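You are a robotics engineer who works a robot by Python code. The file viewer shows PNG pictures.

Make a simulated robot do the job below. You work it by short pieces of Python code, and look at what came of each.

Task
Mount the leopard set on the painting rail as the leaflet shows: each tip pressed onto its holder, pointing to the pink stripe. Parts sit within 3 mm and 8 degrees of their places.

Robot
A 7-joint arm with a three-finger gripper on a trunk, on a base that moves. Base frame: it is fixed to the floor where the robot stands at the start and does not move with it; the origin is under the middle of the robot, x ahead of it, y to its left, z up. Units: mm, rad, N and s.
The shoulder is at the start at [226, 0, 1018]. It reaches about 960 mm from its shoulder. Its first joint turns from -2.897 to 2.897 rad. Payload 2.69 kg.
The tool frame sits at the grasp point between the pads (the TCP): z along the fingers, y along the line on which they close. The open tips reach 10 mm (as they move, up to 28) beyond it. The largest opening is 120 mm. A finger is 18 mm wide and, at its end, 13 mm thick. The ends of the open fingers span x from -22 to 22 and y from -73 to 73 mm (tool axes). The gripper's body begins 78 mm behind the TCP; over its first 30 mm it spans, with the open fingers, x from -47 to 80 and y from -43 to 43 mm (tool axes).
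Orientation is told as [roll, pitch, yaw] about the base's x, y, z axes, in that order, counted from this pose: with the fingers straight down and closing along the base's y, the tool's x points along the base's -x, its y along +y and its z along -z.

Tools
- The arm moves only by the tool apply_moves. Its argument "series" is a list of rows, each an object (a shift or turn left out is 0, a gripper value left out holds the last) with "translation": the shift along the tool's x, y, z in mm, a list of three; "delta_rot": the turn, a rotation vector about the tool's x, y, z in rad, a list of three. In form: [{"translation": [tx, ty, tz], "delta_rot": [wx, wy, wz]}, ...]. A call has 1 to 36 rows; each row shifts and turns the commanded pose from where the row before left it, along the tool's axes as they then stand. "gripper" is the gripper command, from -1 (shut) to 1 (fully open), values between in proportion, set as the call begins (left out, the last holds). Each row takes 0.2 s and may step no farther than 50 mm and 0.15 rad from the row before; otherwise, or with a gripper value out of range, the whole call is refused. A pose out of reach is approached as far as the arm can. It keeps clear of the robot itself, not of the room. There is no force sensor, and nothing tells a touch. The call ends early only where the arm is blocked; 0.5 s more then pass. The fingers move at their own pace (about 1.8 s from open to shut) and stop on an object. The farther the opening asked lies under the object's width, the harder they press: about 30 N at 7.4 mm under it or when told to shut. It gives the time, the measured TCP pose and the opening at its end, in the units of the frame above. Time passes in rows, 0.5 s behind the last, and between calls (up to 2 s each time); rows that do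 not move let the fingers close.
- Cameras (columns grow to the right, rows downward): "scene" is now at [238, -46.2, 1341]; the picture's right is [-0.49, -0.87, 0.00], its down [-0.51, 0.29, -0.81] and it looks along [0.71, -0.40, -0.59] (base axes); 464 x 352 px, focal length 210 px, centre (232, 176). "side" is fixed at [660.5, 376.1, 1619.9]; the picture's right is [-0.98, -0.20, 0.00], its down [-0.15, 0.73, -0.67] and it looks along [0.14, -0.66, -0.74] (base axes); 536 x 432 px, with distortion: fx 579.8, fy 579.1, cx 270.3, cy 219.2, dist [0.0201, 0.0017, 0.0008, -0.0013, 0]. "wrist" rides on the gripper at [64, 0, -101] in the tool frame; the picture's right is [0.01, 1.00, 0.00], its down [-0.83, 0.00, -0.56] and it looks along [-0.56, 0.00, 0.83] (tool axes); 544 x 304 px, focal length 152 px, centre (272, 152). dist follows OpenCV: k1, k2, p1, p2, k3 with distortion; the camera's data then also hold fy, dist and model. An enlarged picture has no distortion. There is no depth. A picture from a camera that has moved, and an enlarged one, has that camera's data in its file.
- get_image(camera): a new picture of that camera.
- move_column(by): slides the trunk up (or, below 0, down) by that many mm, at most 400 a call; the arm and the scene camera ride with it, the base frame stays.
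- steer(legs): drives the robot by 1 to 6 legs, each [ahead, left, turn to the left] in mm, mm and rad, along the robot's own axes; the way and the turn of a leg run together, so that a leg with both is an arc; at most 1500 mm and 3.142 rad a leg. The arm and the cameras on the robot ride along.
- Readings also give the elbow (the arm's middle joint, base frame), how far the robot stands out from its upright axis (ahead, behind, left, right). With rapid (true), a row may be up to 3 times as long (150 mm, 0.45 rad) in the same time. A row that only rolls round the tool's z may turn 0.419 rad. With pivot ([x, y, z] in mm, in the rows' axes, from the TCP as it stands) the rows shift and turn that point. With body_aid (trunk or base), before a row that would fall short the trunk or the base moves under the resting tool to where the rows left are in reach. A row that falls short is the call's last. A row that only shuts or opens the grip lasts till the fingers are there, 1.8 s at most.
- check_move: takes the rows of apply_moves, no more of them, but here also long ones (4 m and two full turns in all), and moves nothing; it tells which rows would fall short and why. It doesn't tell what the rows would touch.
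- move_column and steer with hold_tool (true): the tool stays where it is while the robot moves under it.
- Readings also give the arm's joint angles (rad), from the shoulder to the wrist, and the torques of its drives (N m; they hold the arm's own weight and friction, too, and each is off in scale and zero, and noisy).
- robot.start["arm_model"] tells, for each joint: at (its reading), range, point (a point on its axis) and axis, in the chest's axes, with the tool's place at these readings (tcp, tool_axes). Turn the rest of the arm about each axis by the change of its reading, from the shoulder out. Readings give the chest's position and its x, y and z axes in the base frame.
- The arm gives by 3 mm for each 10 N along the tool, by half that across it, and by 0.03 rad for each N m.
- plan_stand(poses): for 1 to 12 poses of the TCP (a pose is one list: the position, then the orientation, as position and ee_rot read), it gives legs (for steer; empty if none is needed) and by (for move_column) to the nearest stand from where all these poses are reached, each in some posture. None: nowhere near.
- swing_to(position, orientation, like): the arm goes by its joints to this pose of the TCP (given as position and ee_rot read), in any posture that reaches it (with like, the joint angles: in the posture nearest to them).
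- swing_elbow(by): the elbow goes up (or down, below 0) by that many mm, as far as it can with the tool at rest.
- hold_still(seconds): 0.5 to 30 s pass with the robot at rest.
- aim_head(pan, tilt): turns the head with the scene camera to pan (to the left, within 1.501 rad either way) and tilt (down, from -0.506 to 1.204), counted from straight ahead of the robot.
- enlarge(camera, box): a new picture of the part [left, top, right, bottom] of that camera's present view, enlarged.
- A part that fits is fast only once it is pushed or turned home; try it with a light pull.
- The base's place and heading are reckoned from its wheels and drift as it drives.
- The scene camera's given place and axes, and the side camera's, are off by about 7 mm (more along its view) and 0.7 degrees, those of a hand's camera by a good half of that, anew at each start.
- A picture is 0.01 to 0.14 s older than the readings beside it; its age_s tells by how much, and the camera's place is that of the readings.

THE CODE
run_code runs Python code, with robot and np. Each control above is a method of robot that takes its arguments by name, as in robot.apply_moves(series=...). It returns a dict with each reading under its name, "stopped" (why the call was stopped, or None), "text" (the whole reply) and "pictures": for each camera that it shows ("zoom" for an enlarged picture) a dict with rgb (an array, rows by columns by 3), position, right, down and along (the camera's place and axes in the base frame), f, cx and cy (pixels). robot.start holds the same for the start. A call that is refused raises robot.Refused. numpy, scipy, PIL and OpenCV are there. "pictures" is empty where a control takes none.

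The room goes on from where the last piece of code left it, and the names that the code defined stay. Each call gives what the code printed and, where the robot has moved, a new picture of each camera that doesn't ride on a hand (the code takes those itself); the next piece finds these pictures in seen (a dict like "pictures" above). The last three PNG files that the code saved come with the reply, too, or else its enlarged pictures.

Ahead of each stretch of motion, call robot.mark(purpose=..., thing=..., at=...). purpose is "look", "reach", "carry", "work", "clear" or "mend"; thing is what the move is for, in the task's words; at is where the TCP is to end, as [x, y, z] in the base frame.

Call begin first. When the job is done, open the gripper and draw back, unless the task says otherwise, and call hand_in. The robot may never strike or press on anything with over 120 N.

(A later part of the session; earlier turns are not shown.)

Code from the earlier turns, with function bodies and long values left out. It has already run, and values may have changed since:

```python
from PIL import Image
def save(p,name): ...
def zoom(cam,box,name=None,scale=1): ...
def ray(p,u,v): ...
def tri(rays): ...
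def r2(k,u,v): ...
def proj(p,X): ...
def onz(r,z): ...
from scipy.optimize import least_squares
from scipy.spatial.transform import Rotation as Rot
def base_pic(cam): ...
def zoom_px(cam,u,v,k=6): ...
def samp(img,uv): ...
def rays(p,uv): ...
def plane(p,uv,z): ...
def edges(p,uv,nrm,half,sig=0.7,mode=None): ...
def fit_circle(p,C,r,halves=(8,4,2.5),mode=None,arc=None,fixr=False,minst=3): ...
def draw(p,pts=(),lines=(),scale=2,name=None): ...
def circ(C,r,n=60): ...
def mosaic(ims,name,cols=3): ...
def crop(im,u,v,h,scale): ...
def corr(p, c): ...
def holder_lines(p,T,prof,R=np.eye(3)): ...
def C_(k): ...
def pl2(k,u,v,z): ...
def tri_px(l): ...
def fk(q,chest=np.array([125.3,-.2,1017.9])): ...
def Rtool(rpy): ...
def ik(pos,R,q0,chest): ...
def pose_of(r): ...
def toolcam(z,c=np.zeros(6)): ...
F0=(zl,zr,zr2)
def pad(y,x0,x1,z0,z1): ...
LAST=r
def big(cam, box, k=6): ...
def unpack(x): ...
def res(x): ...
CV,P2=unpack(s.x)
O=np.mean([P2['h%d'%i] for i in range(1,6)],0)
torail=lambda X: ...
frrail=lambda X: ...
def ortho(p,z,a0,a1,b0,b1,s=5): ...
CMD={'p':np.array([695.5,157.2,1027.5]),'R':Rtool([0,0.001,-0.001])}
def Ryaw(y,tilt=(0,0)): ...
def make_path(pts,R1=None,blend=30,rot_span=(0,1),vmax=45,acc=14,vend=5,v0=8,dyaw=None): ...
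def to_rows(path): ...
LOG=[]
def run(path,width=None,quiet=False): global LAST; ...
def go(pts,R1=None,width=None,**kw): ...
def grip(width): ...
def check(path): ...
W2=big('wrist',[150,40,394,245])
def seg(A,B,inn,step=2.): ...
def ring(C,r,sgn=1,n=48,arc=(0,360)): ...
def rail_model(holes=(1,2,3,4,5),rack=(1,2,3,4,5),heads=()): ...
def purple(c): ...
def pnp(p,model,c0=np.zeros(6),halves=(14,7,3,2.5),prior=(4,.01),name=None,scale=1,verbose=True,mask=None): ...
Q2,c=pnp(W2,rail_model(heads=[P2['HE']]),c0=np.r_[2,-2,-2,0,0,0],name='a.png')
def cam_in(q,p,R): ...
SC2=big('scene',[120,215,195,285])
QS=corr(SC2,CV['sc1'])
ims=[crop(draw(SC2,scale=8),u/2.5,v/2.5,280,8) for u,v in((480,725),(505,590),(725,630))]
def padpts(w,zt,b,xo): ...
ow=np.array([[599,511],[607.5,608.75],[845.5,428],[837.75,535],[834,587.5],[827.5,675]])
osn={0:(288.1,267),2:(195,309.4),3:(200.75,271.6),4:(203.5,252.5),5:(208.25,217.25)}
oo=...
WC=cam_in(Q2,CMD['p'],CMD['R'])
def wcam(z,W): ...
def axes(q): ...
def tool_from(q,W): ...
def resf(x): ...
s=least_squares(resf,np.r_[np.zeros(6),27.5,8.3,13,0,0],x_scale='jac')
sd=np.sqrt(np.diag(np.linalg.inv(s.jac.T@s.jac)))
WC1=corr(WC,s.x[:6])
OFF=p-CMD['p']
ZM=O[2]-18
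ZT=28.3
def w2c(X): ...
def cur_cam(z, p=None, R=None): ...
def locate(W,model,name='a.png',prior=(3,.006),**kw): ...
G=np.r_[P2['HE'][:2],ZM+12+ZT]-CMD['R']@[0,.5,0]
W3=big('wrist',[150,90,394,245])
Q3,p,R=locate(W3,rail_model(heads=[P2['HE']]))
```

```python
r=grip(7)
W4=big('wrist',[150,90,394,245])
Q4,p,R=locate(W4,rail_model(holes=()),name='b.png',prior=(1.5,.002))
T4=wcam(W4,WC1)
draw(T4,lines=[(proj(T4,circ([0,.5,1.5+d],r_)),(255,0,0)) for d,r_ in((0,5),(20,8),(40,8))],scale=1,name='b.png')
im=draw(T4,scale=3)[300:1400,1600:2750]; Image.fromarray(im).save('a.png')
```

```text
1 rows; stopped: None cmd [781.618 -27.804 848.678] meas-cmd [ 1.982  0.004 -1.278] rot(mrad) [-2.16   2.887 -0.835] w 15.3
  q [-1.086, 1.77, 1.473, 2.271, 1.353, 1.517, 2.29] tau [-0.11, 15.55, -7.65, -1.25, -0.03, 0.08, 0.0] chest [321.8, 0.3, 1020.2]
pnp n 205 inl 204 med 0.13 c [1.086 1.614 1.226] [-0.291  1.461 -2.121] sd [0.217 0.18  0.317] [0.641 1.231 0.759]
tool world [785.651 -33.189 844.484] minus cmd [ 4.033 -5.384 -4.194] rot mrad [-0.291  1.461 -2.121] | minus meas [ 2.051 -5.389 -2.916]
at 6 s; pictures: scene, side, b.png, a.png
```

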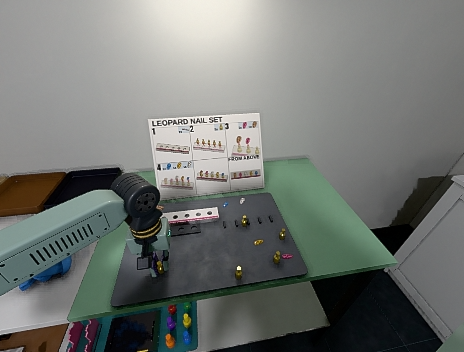

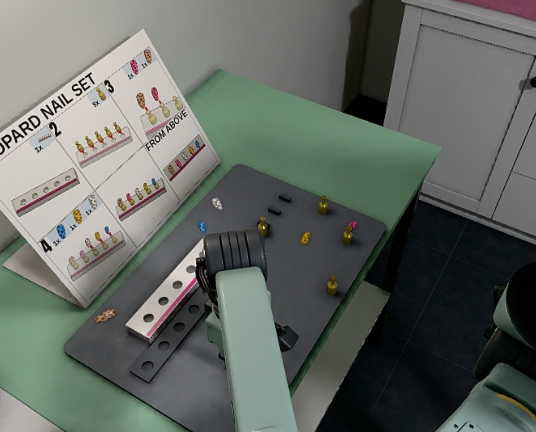

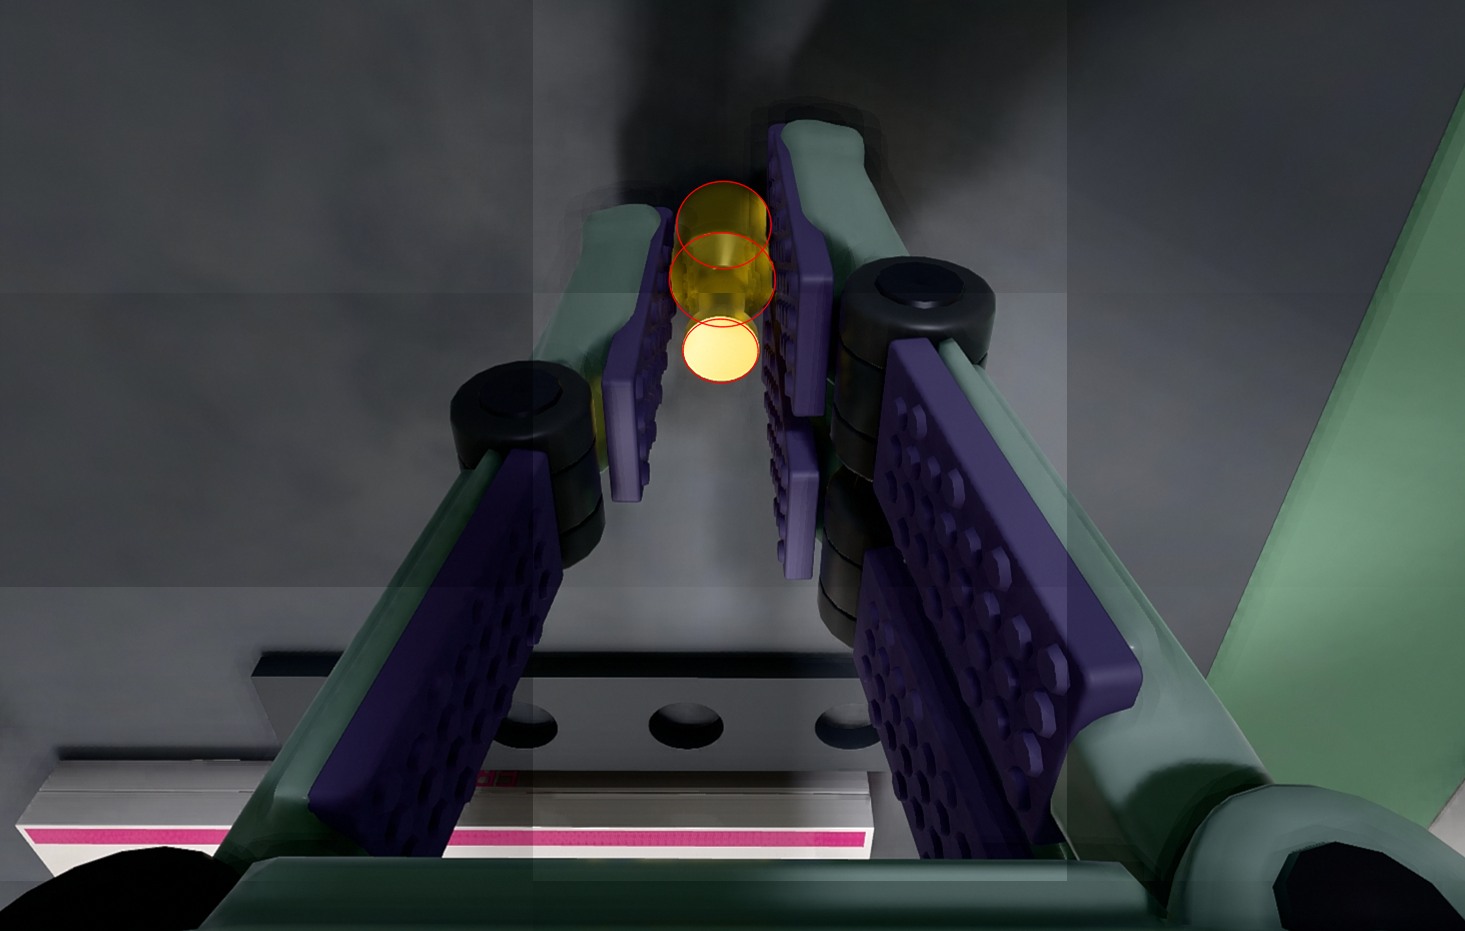

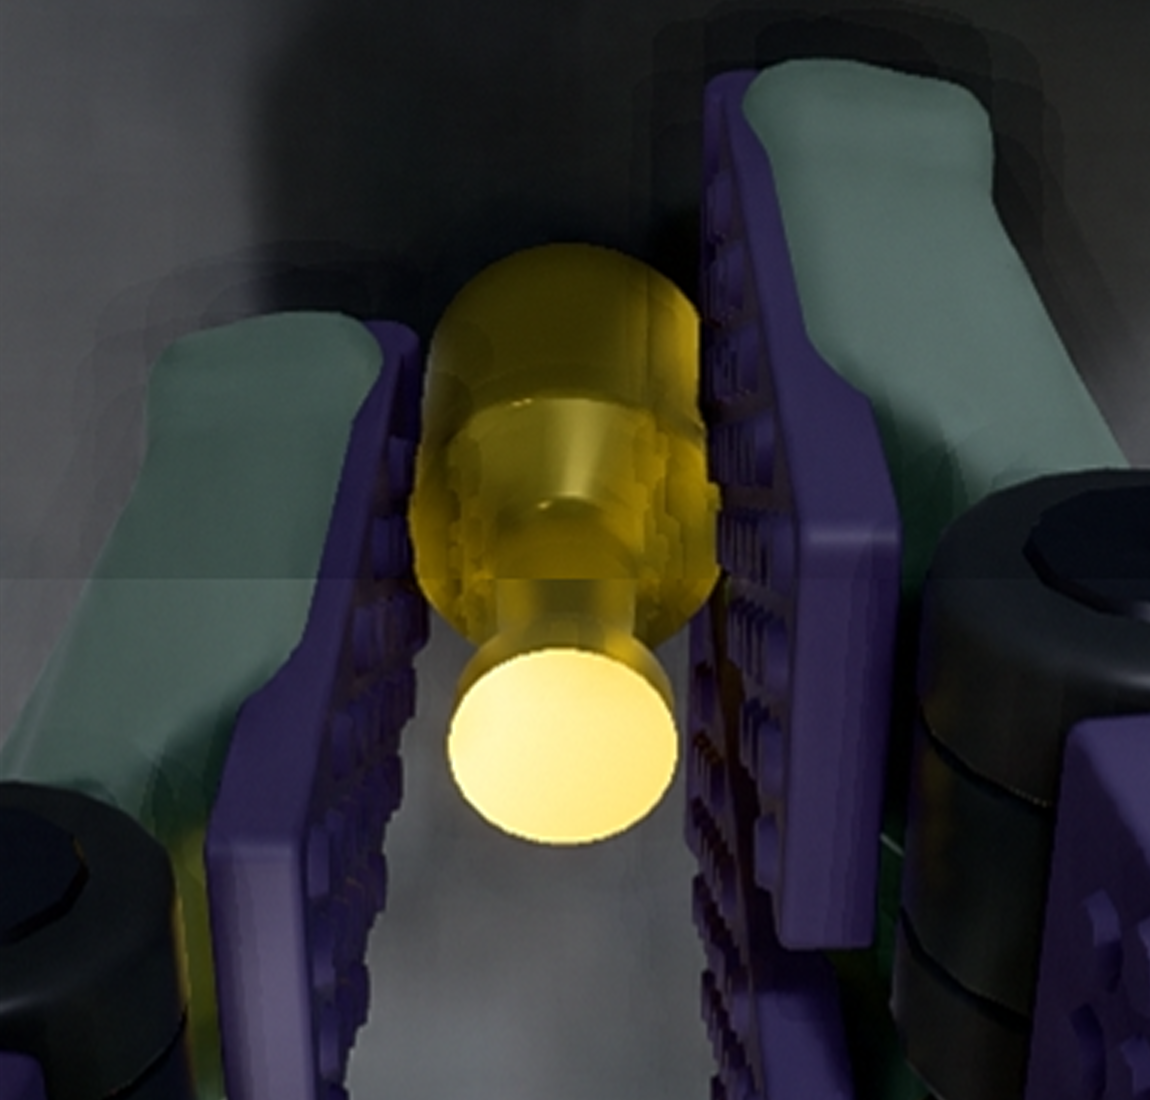

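```python
OFF=np.array([3.6,-6.0,-4.6])
HOLE=[None]+[frrail([38*(i-3),0,0]) for i in range(1,6)]
HB_T=np.array([0.1,0.5,41.5])
tgt=w2c(HOLE[1]+[0,0,5]-CMD['R']@HB_T)
robot.mark(purpose='carry',thing='first holder to the first hole of the rail',at=[float(v) for v in tgt-[0,0,13]])
r=go([CMD['p']+[0,0,48],np.r_[tgt[:2],CMD['p'][2]+52],tgt],blend=[35,22],vend=4)
W5=big('wrist',[130,60,414,245])
Q5,p,R=locate(W5,rail_model())
```

```text
9 rows; stopped: None cmd [949.457 -78.914 872.139] meas-cmd [-0.257 -0.986 -0.239] rot(mrad) [-0.547  4.439 -1.834] w 6.4
  q [-0.691, 1.773, 1.538, 1.646, 1.363, 1.59, 2.52] tau [-0.54, 22.06, -9.3, -0.7, 0.05, -0.01, -0.05] chest [321.8, 0.2, 1020.2]
pnp n 536 inl 509 med 0.22 c [-0.601 -0.37   0.624] [-1.582 -2.146 -3.217] sd [0.132 0.075 0.042] [0.41  0.799 0.165]
tool world [952.597 -85.639 868.33 ] minus cmd [ 3.14  -6.725 -3.809] rot mrad [-1.582 -2.146 -3.217] | minus meas [ 3.397 -5.739 -3.57 ]
at 8 s; pictures: scene, side, a.png
```

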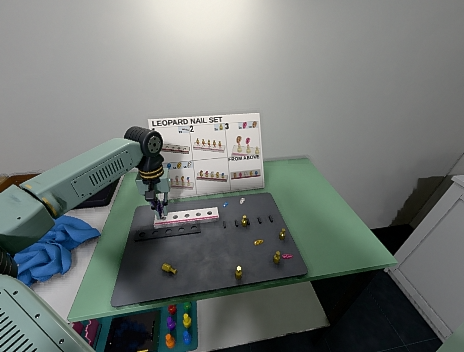

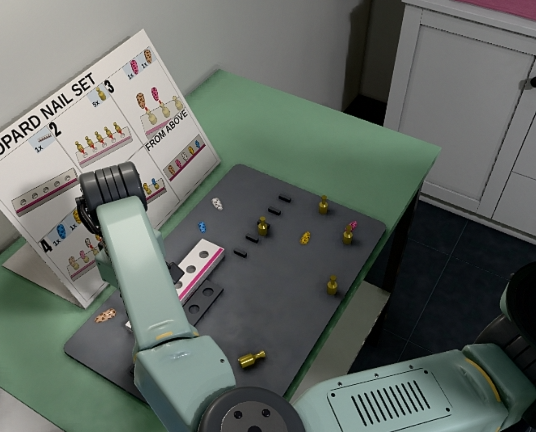

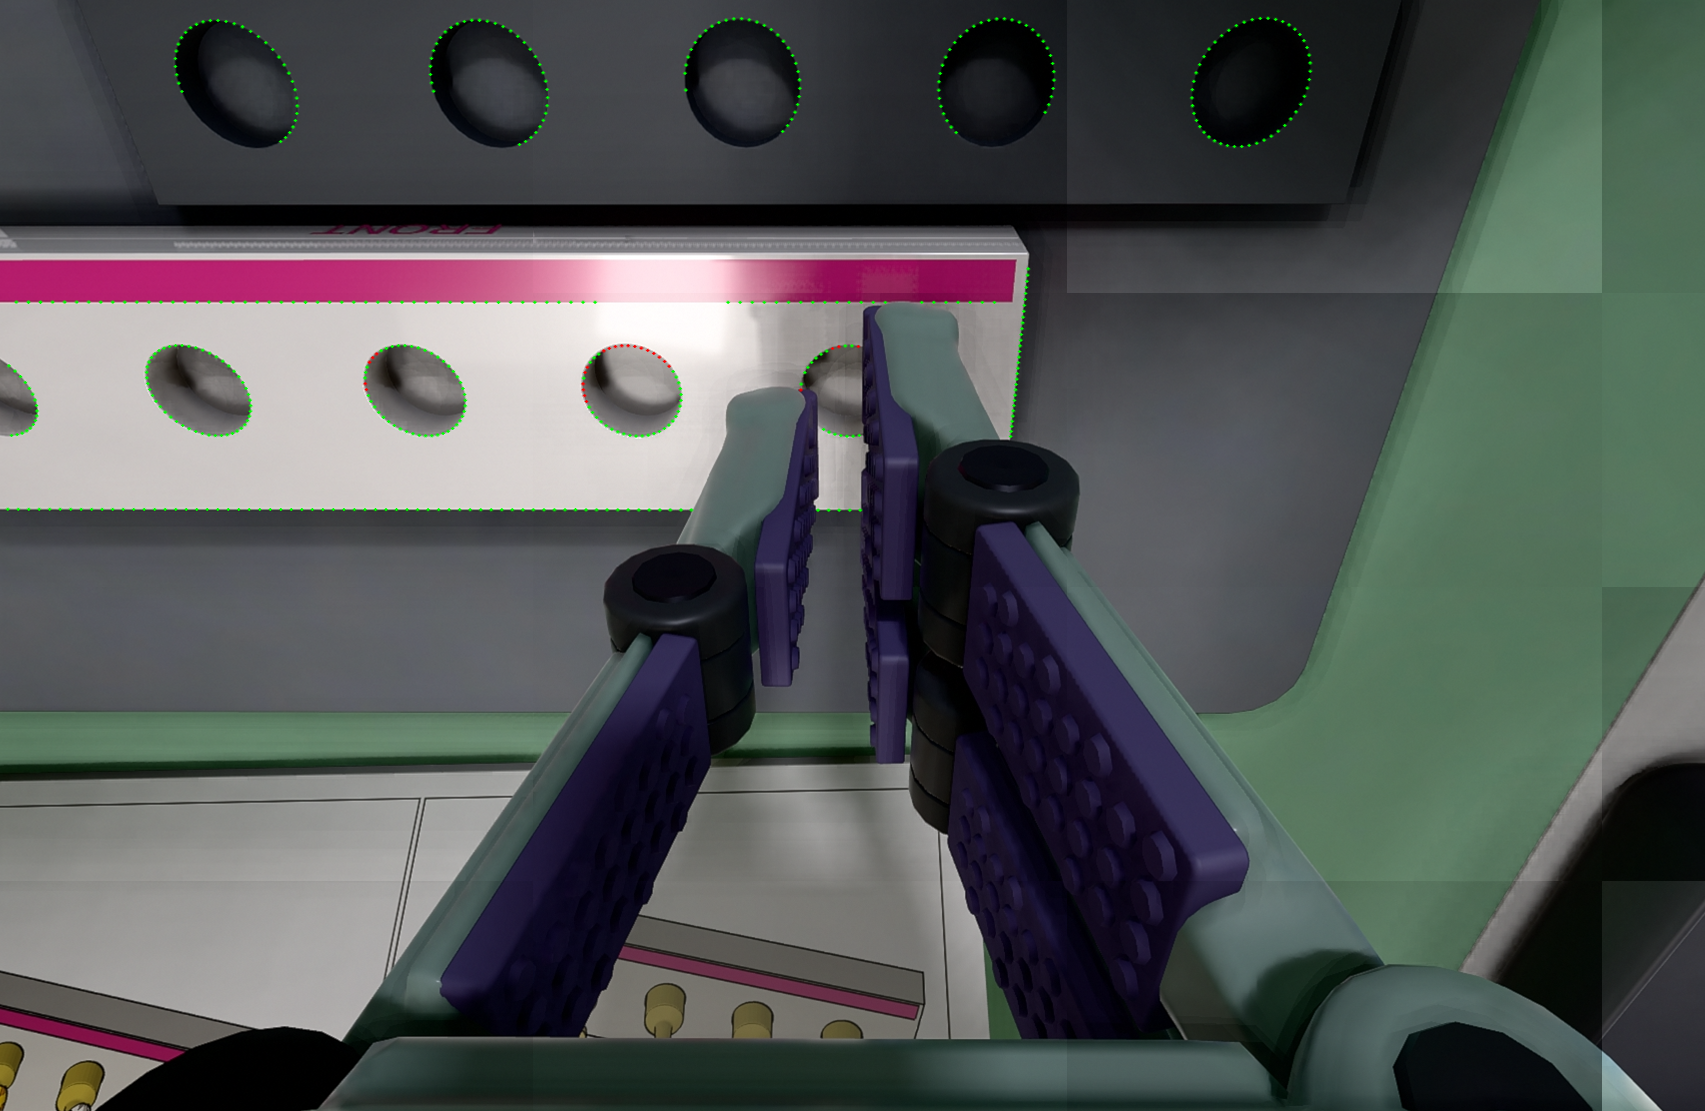

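```python
for c,r in LOG: print(r['time'],r['gripper_width'],r['position'])
print(LOG[2][1]['text'])
ZS=corr(zoom_px('side',252,358),CV['side']); ZC=corr(zoom_px('scene',169,269),CV['sc1'])
draw(ZS,lines=holder_lines(ZS,P2['HE'],[(40,8)]),name='a.png'); draw(ZC,lines=holder_lines(ZC,P2['HE'],[(40,8)]),name='b.png')
```

```text
3.7 36.5 [784.9, -36.9, 888.3]
5.2 36.5 [783.6, -27.8, 847.5]
6.1 15.3 [783.6, -27.8, 847.4]
8.2 6.4 [949.2, -79.9, 871.9]
time: 6.1
position: [783.6, -27.8, 847.4]
ee_rot: [-0.003, 0.002, -0.341]
gripper_width: 15.3
joint angles: [-1.086, 1.77, 1.473, 2.271, 1.353, 1.517, 2.29]
joint torques: [-0.11, 15.55, -7.65, -1.25, -0.03, 0.08, 0.0]
elbow: [615.5, 290.9, 1094.6]
joints allow a turn about the tool's z of: [0.698, -5.411]
trunk travel left (down, up): [-595.0, 18.0]
robot x, y, heading: [197.1, 0.9, -0.001]
stands out: [637.0, 306.0, 362.0, 306.0]
chest position: [321.8, 0.3, 1020.2]
chest axes: [[1.0, -0.0033, 0.0], [0.0033, 1.0, 0.0], [0.0, 0.0, 1.0]]
head pan, tilt: [-0.513, 0.627]
at 8 s; pictures: a.png, b.png
```

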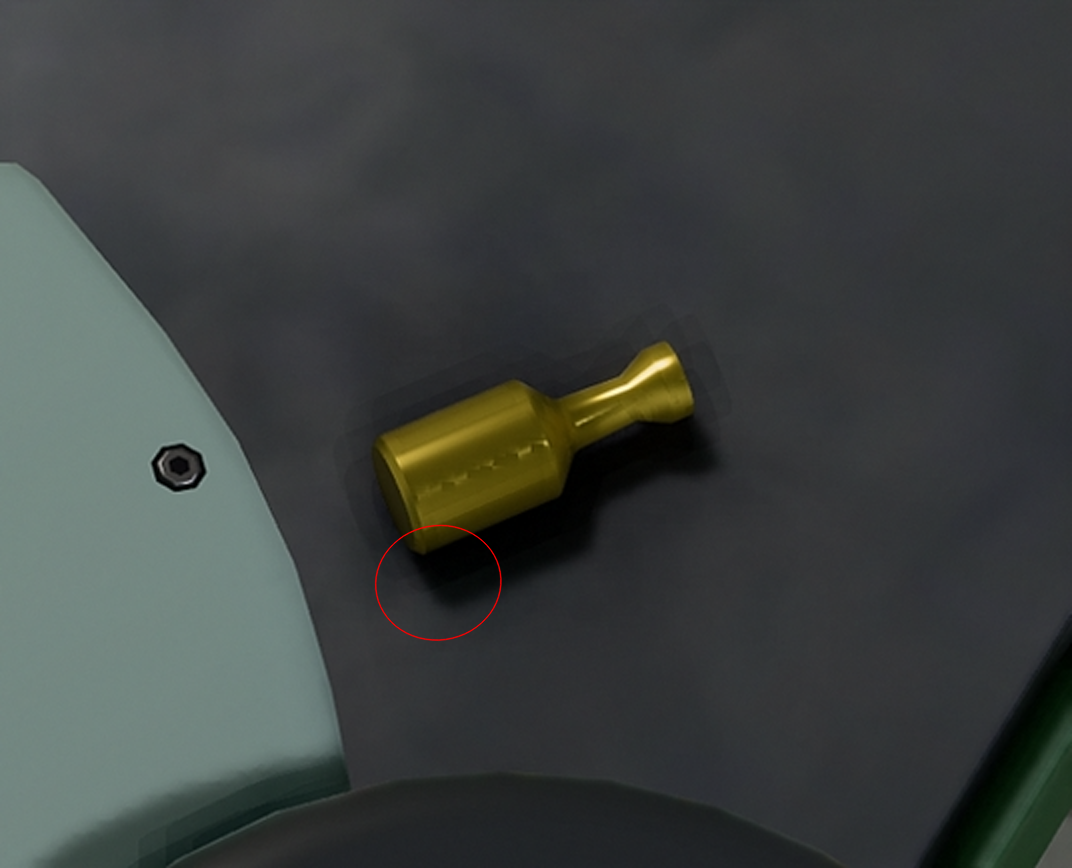

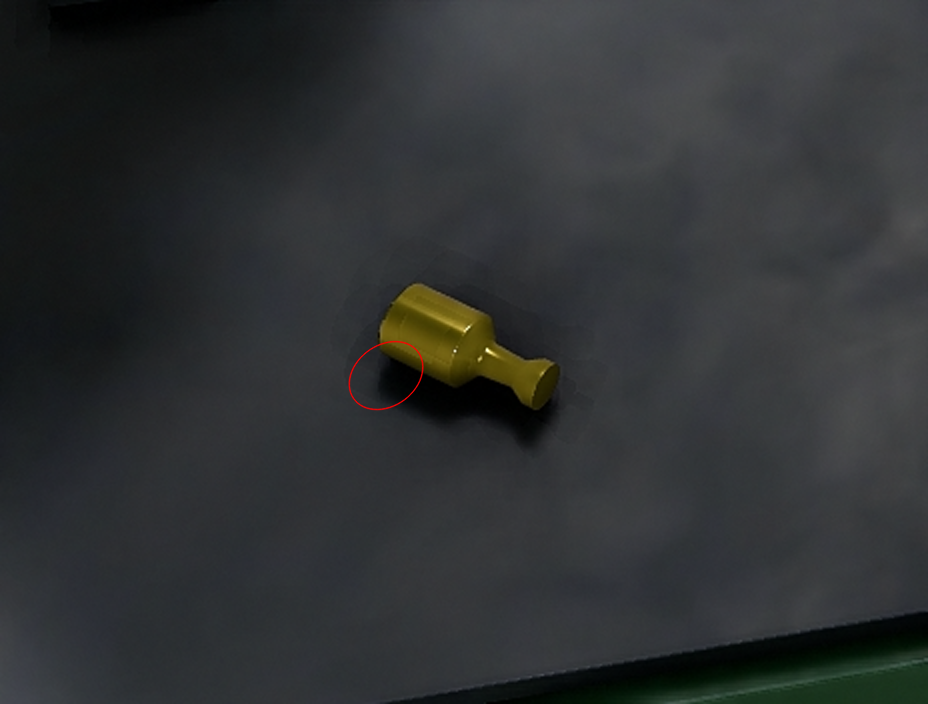

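```python
ZL=ZM+8
b1,h1_=plane(ZS,np.array([397,497])/2,ZL),plane(ZS,np.array([680,377])/2,ZL); h2_=plane(ZC,np.array([545,385])/2,ZL)
print(b1,h1_,h2_,np.linalg.norm(b1-h1_),b1-P2['HE'],np.degrees(np.arctan2(*(h1_-b1)[1::-1])))
OFF=np.array([3.3,-6.0,-4.3])
GH=9.8
G=np.r_[P2['HD'][:2],ZM+GH+ZT]-CMD['R']@[0,.5,0]
tgt=w2c(G)+[0,0,18]
path=make_path([CMD['p']+[-25,-10,35],np.r_[tgt[:2],915],tgt],blend=[25,35],vend=5); print(check(path))
robot.mark(purpose='reach',thing='second holder',at=[float(v) for v in w2c(G)])
r=run(path,width=34)
W6=big('wrist',[100,90,444,245])
Q6,p,R=locate(W6,rail_model(heads=[P2[k] for k in('HA','HB','HC','HD')])); print('holder top in tool',R.T@(P2['HD']-p))
```

```text
[791.606 -40.694 811.039] [759.746 -64.616 811.039] [760.567 -64.532 811.039] 39.8416000833495 [  6.676  -6.521 -31.912] -143.0995160132469
every row is in reach
12 rows; stopped: None cmd [ 669.229 -201.063  863.439] meas-cmd [-0.729 -3.437  0.961] rot(mrad) [0.725 5.047 0.164] w 33.7
  q [-0.562, 1.869, 1.415, 2.388, 1.25, 1.456, 1.648] tau [-0.3, 13.64, -7.26, -1.96, -0.03, -0.03, 0.04] chest [321.6, -0.5, 1018.6]
pnp n 258 inl 249 med 0.17 c [-1.551 -2.102  0.607] [-1.122 -2.189 -1.243] sd [0.106 0.166 0.189] [0.295 0.772 0.461]
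tool world [ 671.171 -209.354  859.905] minus cmd [ 1.941 -8.291 -3.534] rot mrad [-1.122 -2.189 -1.243] | minus meas [ 2.671 -4.854 -4.495]
holder top in tool [-0.471  3.119 16.954]
at 11 s; pictures: scene, side
```

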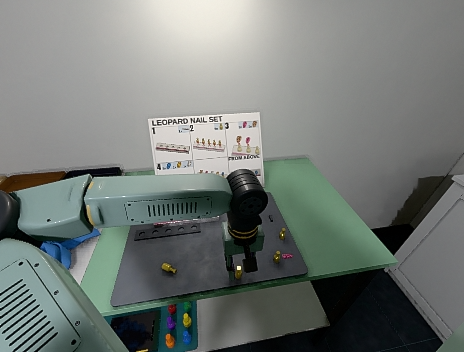

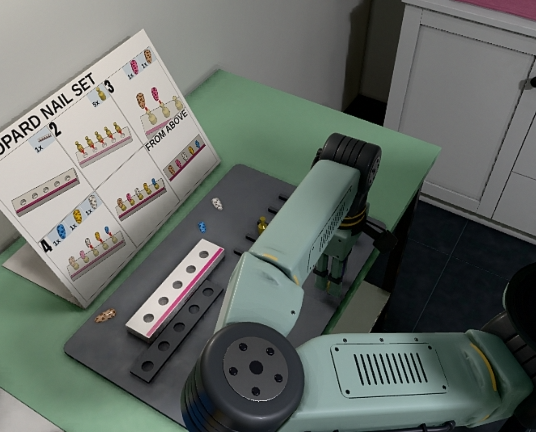

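```python
def show(name,src=None,maxw=1500):
    im=Image.open(name)
    if im.width>maxw: im.resize((maxw,int(im.height*maxw/im.width)),Image.LANCZOS).save(name)
_locate=locate
def locate(W,model,name='a.png',**kw):
    out=_locate(W,model,name=name,**kw)
    if name: show(name)
    return out
OFF=np.array([2.5,-7.3,-3.6])
r=go([w2c(G)],vmax=20,acc=5,vend=3,v0=4)
W7=big('wrist',[100,90,444,245])
Q7,p,R=locate(W7,rail_model(holes=(),heads=[P2[k] for k in('HA','HB','HC','HD')])); print('holder top in tool',R.T@(P2['HD']-p),'tips above mat',p[2]-ZT-ZM)
```

```text
4 rows; stopped: None cmd [ 670.029 -199.763  844.739] meas-cmd [-0.529 -2.637 -0.939] rot(mrad) [ 0.06   3.162 -0.837] w 33.7
  q [-0.564, 1.848, 1.471, 2.403, 1.306, 1.429, 1.644] tau [-0.32, 13.8, -7.05, -1.39, -0.02, 0.02, -0.05] chest [321.6, -0.6, 1018.6]
pnp n 203 inl 192 med 0.17 c [ 0.28   0.659 -1.171] [-1.38  -1.686 -2.093] sd [0.132 0.231 0.23 ] [0.305 0.997 0.702]
tool world [ 672.931 -206.671  840.102] minus cmd [ 2.902 -6.908 -4.637] rot mrad [-1.38  -1.686 -2.093] | minus meas [ 3.431 -4.271 -3.698]
holder top in tool [ 0.242 -0.006 -2.849] tips above mat 8.763478966346042
at 12 s; pictures: scene, side, a.png
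```

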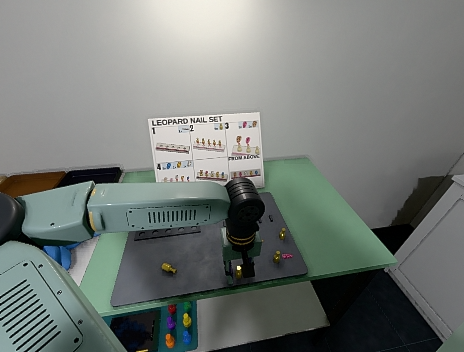

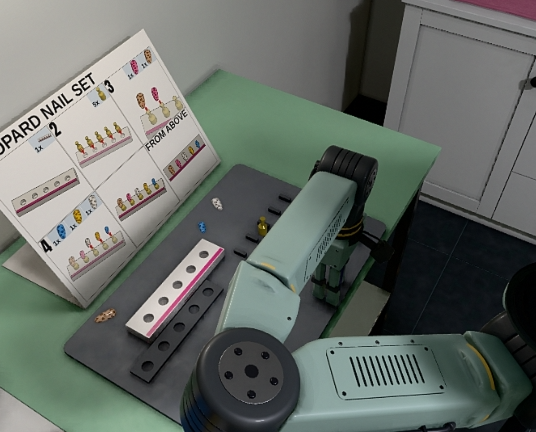

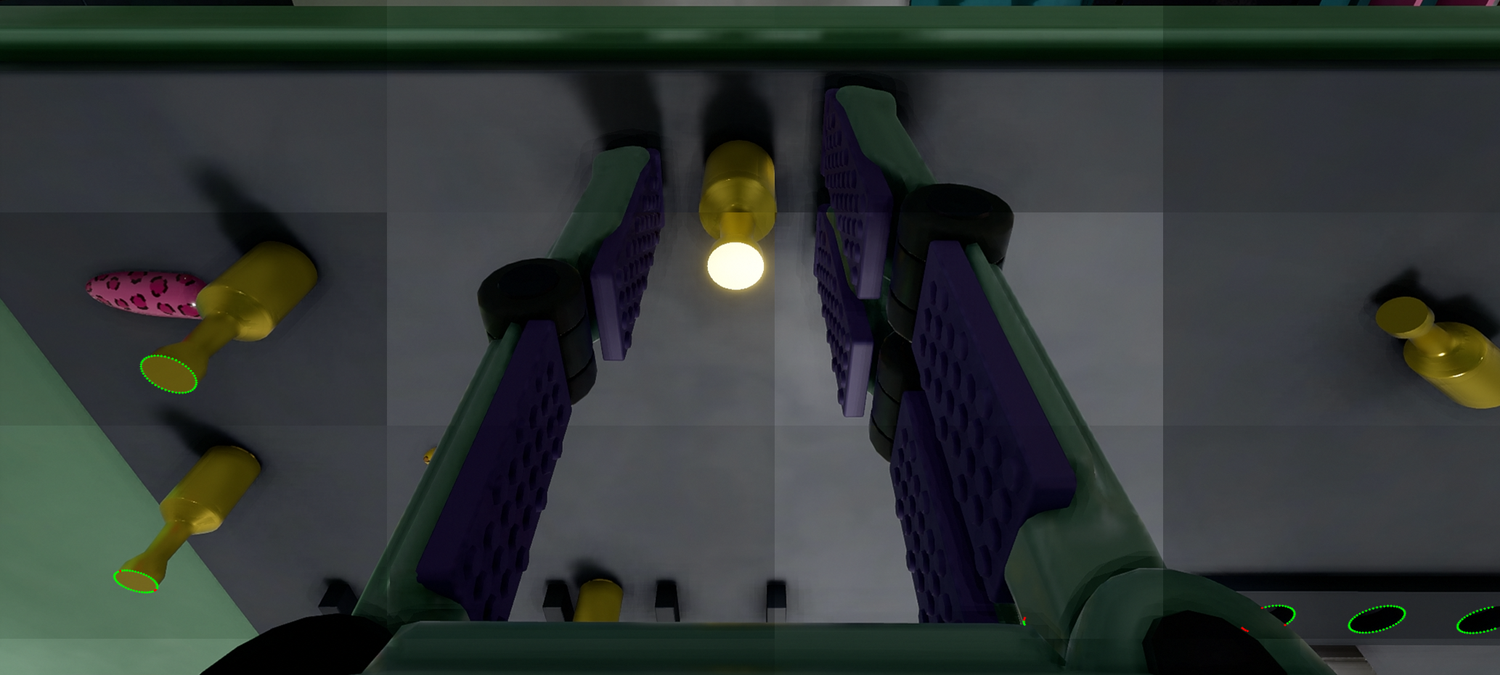

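```python
def inhand(W,z0,xy=(0,.5),name=None,verbose=True):
    # head circle in the tool frame; depth from its known radius
    T=wcam(W,WC1); C=np.array([xy[0],xy[1],z0],float)
    for it in range(2):
        C2,r_,e,E=fit_circle(T,C,5,halves=(7,4,2.5) if it==0 else (2.5,),minst=3); 
        Cs=T['position']+(C2-T['position'])*5.0/r_; C=C2
    if verbose: print('head at z0:',C2,'r',round(r_,3),'e',round(e,3),'| by size',Cs)
    return C2,Cs
inhand(W7,-2.85,(0.2,0))
r=run([(CMD['p'],CMD['R'])]*3,width=11.5)
Wa=zoom_px('wrist',270,134); inhand(Wa,-2.85); print(r['time'])
robot.mark(purpose='carry',thing='second holder to the rail',at=[float(v) for v in w2c(HOLE[1]+[0,0,29])])
r=go([CMD['p']+[0,0,5]],vmax=3,acc=1,vend=2,v0=1.5)
Wb=zoom_px('wrist',270,134); inhand(Wb,-2.85); print(r['time'])
mosaic([draw(Wa,scale=2)[:,250:850],draw(Wb,scale=2)[:,250:850]],'a.png',2)
```

```text
head at z0: [ 0.282 -0.428 -2.85 ] r 5.028 e 0.013 | by size [ 0.639 -0.413 -3.396]
3 rows; stopped: None cmd [ 670.029 -199.763  844.739] meas-cmd [ 0.371 -2.537  0.761] rot(mrad) [ 0.06   3.162 -0.837] w 14.5
  q [-0.564, 1.85, 1.47, 2.403, 1.304, 1.429, 1.644] tau [-0.23, 14.12, -7.0, -1.73, -0.04, 0.06, -0.02] chest [321.6, -0.5, 1018.6]
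head at z0: [ 0.612  0.487 -2.85 ] r 5.002 e 0.013 | by size [ 0.635  0.487 -2.885]
13.3
3 rows; stopped: None cmd [ 670.029 -199.763  849.739] meas-cmd [ 0.371 -1.737  0.461] rot(mrad) [-0.551  4.438  0.166] w 14.5
  q [-0.569, 1.854, 1.454, 2.4, 1.29, 1.436, 1.649] tau [-0.37, 14.24, -7.01, -1.49, -0.11, 0.15, 0.04] chest [321.6, -0.5, 1018.6]
head at z0: [ 0.604  0.492 -2.85 ] r 5.017 e 0.013 | by size [ 0.82   0.498 -3.184]
14.2
at 14 s; pictures: scene, side, a.png
```

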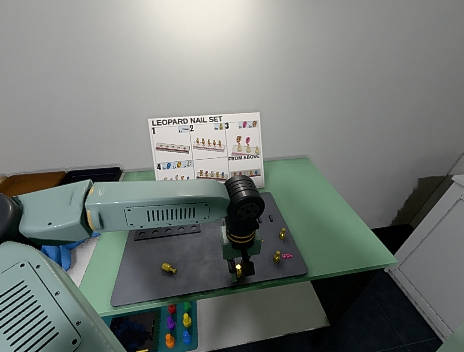

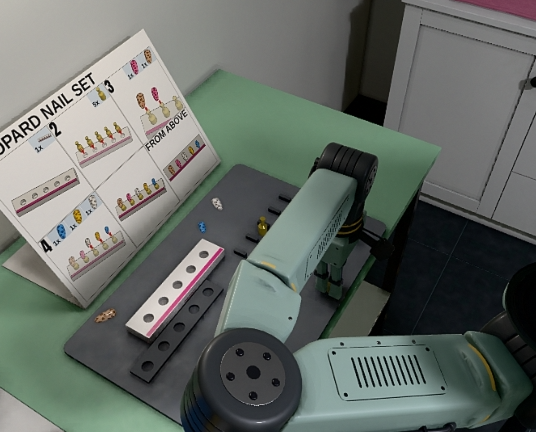

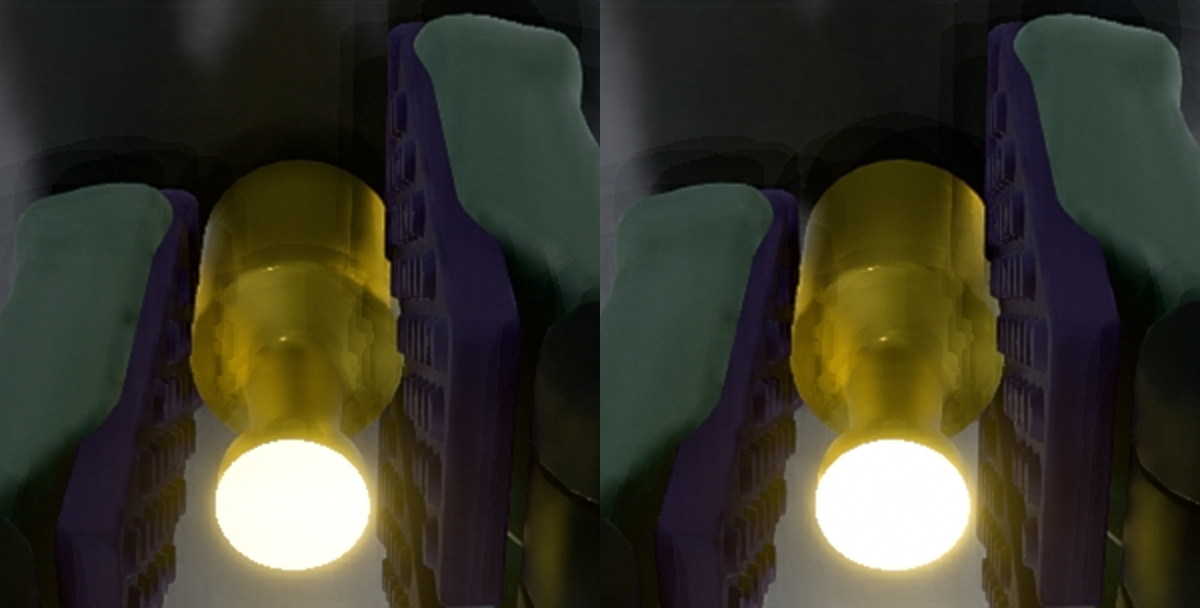

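```python
OFF=np.array([3.2,-6.2,-3.9])
HB_T=np.array([0.5,0.5,37.1])
tgt=w2c(HOLE[1]+[0,0,4.5]-CMD['R']@HB_T)
robot.mark(purpose='carry',thing='holder to the first hole of the rail',at=[float(v) for v in tgt-[0,0,12.5]])
r=go([CMD['p']+[10,5,32],np.r_[tgt[:2],tgt[2]+22],tgt],blend=[30,22],vmax=38,acc=8,v0=5,vend=3)
W8=big('wrist',[130,60,414,200])
Q8,p,R=locate(W8,rail_model(holes=(2,3,4,5)),name='b.png')
Wb=zoom_px('wrist',270,134); C,Cs=inhand(Wb,-2.85)
T=wcam(Wb,WC1); hole_t=R.T@(HOLE[1]-p); print('hole in tool',hole_t)
draw(T,lines=[(proj(T,circ(C+[0,0,d],r_)),(255,0,0)) for d,r_ in((0,5),(20,8),(39,8))]+[(proj(T,circ(hole_t,8.5)),(0,255,0))],name='a.png')
```

```text
14 rows; stopped: None cmd [950.234 -78.847 866.539] meas-cmd [ 0.666 -0.953  1.461] rot(mrad) [ 0.396  4.104 -1.836] w 14.5
  q [-0.688, 1.745, 1.517, 1.642, 1.389, 1.614, 2.519] tau [-0.18, 21.85, -9.01, -0.47, 0.02, -0.03, -0.03] chest [321.6, -0.5, 1018.6]
pnp n 488 inl 467 med 0.22 c [ 0.541 -0.306  1.999] [-1.47  -2.456 -4.126] sd [0.129 0.071 0.039] [0.394 0.797 0.168]
tool world [954.125 -85.752 864.822] minus cmd [ 3.891 -6.905 -1.717] rot mrad [-1.47  -2.456 -4.126] | minus meas [ 3.225 -5.952 -3.178]
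head at z0: [ 0.587  0.488 -2.85 ] r 4.95 e 0.014 | by size [-0.063  0.47  -1.85 ]
hole in tool [ 1.514  0.952 43.778]
at 17 s; pictures: scene, side, b.png, a.png
```

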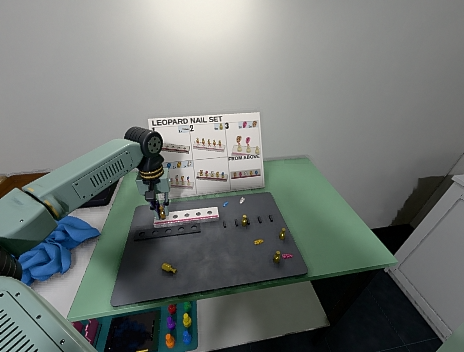

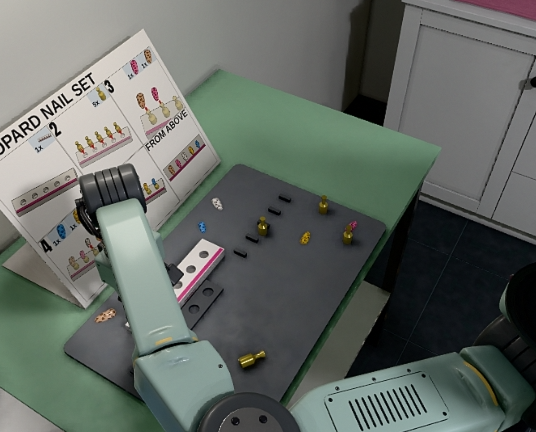

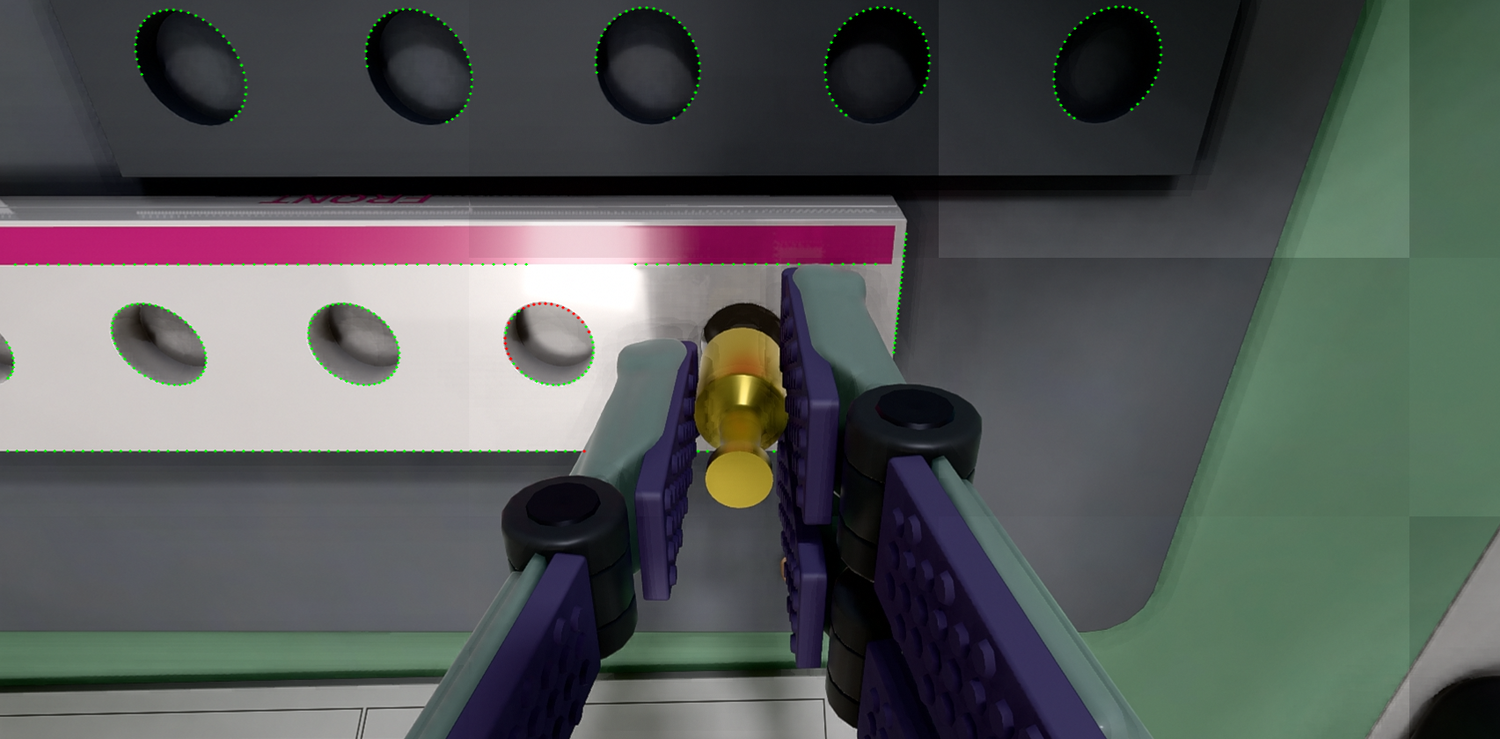

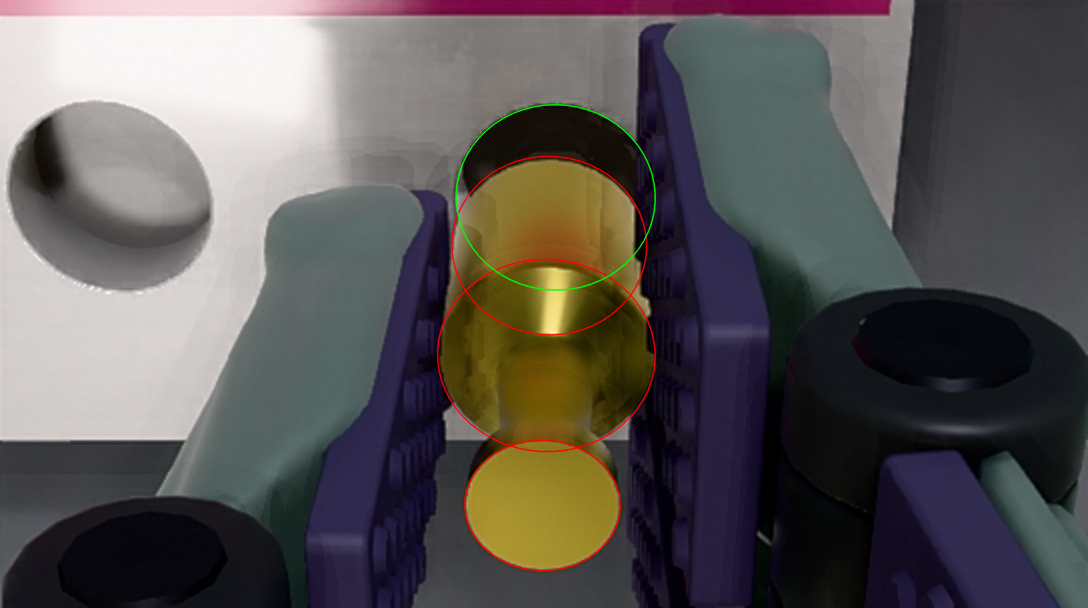

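```python
def head_on_groove(W,z0):
    C,Cs=inhand(W,z0,verbose=False); c=WC1['position']; return c+(C-c)*(c[0]/(c[0]-C[0])),Cs
def look_insert(i,z0,holes,heads=(),name='a.png',box=[130,60,414,200]):
    W=big('wrist',box)
    Q,p,R=locate(W,rail_model(holes=holes,heads=heads),name=None)
    Wb=zoom_px('wrist',270,134); C,Cs=head_on_groove(Wb,z0)
    T=wcam(Wb,WC1); hole_t=R.T@(HOLE[i]-p); bot=C+[0,0,40]
    err=HOLE[i]-(p+R@bot); print('head in tool',C,'by size',Cs,'hole - bottom (base axes)',err,'tool axes',R.T@err)
    draw(T,lines=[(proj(T,circ(C+[0,0,d],r_)),(255,0,0)) for d,r_ in((0,5),(39,8))]+[(proj(T,circ(hole_t,8.5)),(0,255,0))],name=name)
    return err,p,R,C
C,_=head_on_groove(Wb,-2); err=HOLE[1]-(p+R@(C+[0,0,40])); print(C,err)
r=go([CMD['p']+[err[0],err[1],-3.5]],vmax=3,acc=1,v0=2,vend=1.5)
err,p,R,C=look_insert(1,-2,(2,3,4,5))
```

```text
[ 0.     0.472 -1.947] [-1.248  0.955 -5.73 ]
3 rows; stopped: None cmd [948.985 -77.892 863.039] meas-cmd [ 1.015 -1.508  0.561] rot(mrad) [ 0.396  4.104 -1.836] w 14.5
  q [-0.691, 1.74, 1.522, 1.649, 1.395, 1.607, 2.515] tau [-0.55, 22.57, -9.41, -0.31, -0.07, 0.17, -0.04] chest [321.6, -0.6, 1018.6]
pnp n 460 inl 439 med 0.22 c [ 0.739 -0.813  0.811] [-1.122 -2.327 -3.734] sd [0.122 0.075 0.04 ] [0.428 0.774 0.179]
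tool world [953.071 -85.245 860.117] minus cmd [ 4.086 -7.353 -2.922] rot mrad [-1.122 -2.327 -3.734] | minus meas [ 3.071 -5.845 -3.483]
head in tool [ 0.     0.477 -1.95 ] by size [-0.066  0.475 -1.849] hole - bottom (base axes) [-0.191  0.43  -1.028] tool axes [0.328 0.341 1.027]
at 18 s; pictures: scene, side, a.png
```

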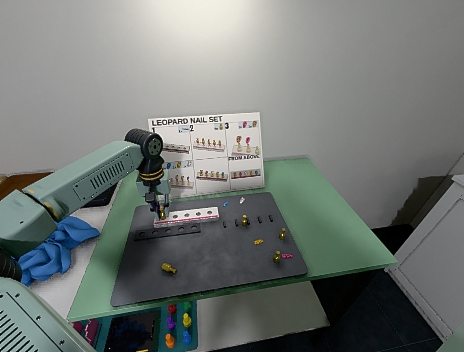

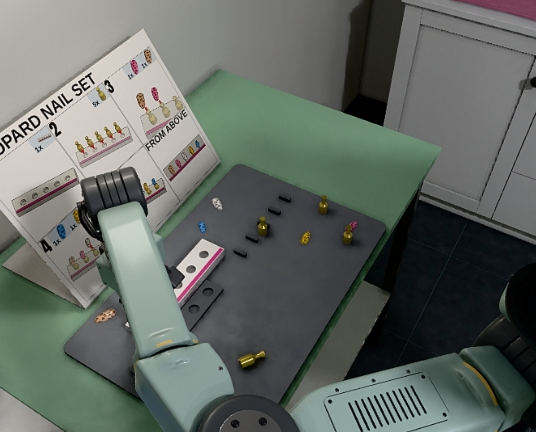

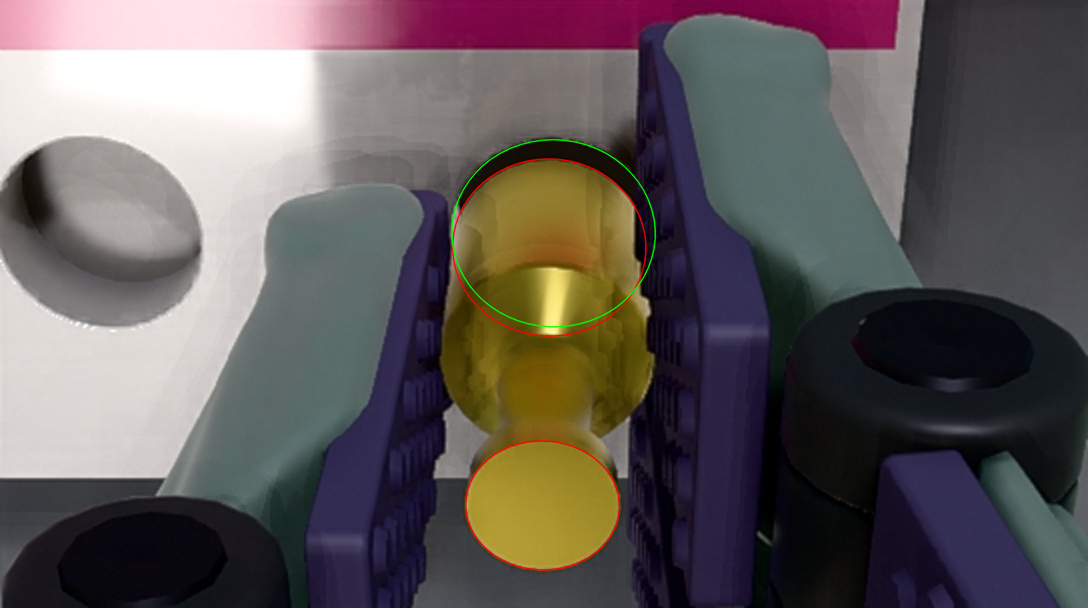

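```python
c0=CMD['p']+[err[0],err[1],0]
r=run([(c0+[0,0,-d],CMD['R']) for d in(1,3,5.5,8,9.5)])
err,p,R,C=look_insert(1,-2,(2,3,4,5))
```

```text
5 rows; stopped: None cmd [948.794 -77.462 853.539] meas-cmd [-0.294 -1.838  0.761] rot(mrad) [ 0.396  4.104 -1.836] w 14.5
  q [-0.696, 1.728, 1.534, 1.66, 1.407, 1.593, 2.512] tau [-0.42, 21.11, -8.77, -0.33, -0.08, 0.21, 0.0] chest [321.6, -0.5, 1018.6]
pnp n 452 inl 440 med 0.22 c [-0.134 -0.558  0.807] [-1.481 -2.775 -3.548] sd [0.105 0.066 0.037] [0.394 0.71  0.176]
tool world [952.057 -84.585 850.65 ] minus cmd [ 3.263 -7.123 -2.889] rot mrad [-1.481 -2.775 -3.548] | minus meas [ 3.557 -5.285 -3.65 ]
head in tool [ 0.     0.488 -1.955] by size [-0.297  0.48  -1.498] hole - bottom (base axes) [ 0.802 -0.227  8.434] tool axes [-0.858  0.053 -8.432]
at 20 s; pictures: scene, side, a.png
```

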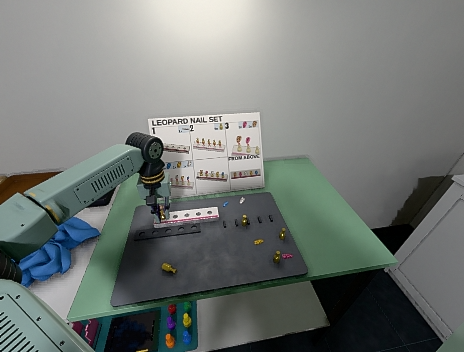

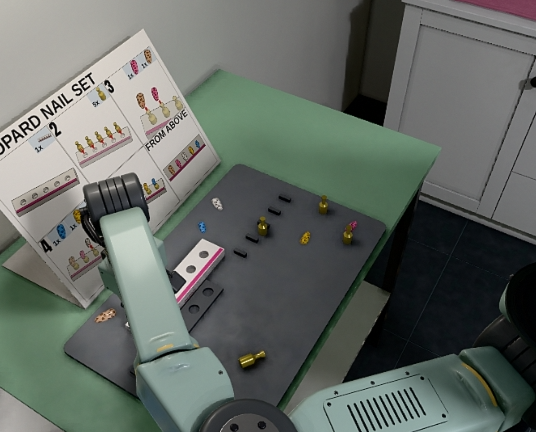

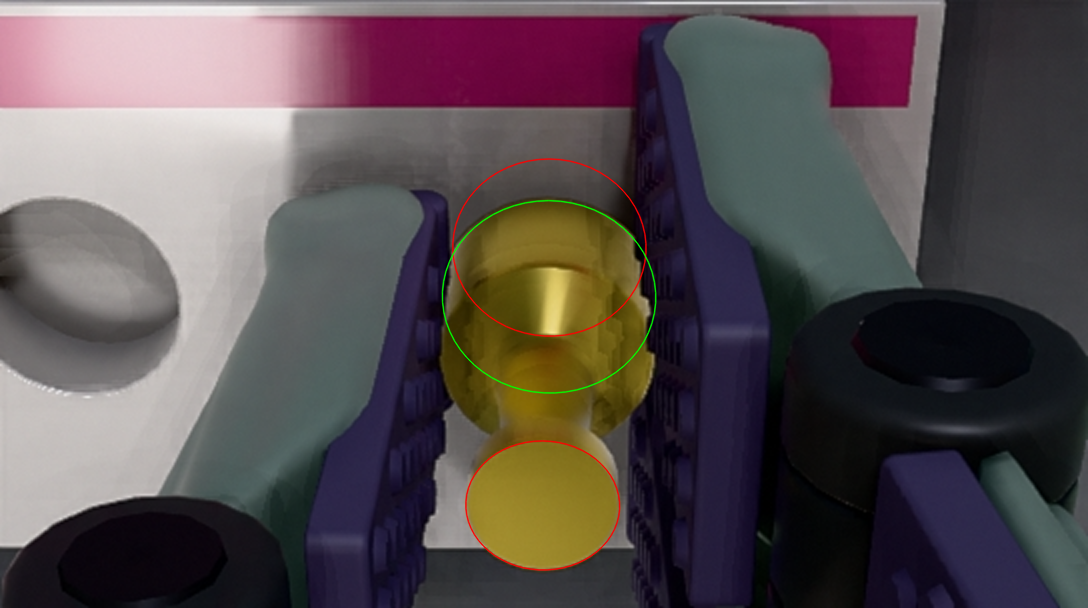

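```python
robot.mark(purpose='work',thing='press the holder home in the rail',at=[float(v) for v in CMD['p']-[0,0,3]])
c0=CMD['p']+[.6*err[0],.6*err[1],0]
r=run([(c0+[0,0,-d],CMD['R']) for d in(1.5,3)])
err,p,R,C=look_insert(1,-2,(2,3,4,5))
```

```text
2 rows; stopped: None cmd [949.275 -77.598 850.539] meas-cmd [-0.875 -1.702  3.761] rot(mrad) [-0.273  2.219 -1.837] w 14.5
  q [-0.696, 1.726, 1.534, 1.66, 1.408, 1.593, 2.512] tau [-0.06, 18.09, -6.42, 0.17, -0.01, -0.09, -0.04] chest [321.2, -0.5, 1018.8]
pnp n 452 inl 434 med 0.22 c [-0.849 -0.418  3.597] [-1.478 -4.387 -3.566] sd [0.105 0.066 0.037] [0.394 0.711 0.174]
tool world [951.986 -84.582 850.537] minus cmd [ 2.711 -6.984 -0.002] rot mrad [-1.478 -4.387 -3.566] | minus meas [ 3.586 -5.282 -3.763]
head in tool [ 0.     0.488 -1.964] by size [-0.3    0.479 -1.504] hole - bottom (base axes) [ 0.812 -0.23   8.537] tool axes [-0.882  0.058 -8.533]
at 20 s; pictures: scene, side, a.png
```

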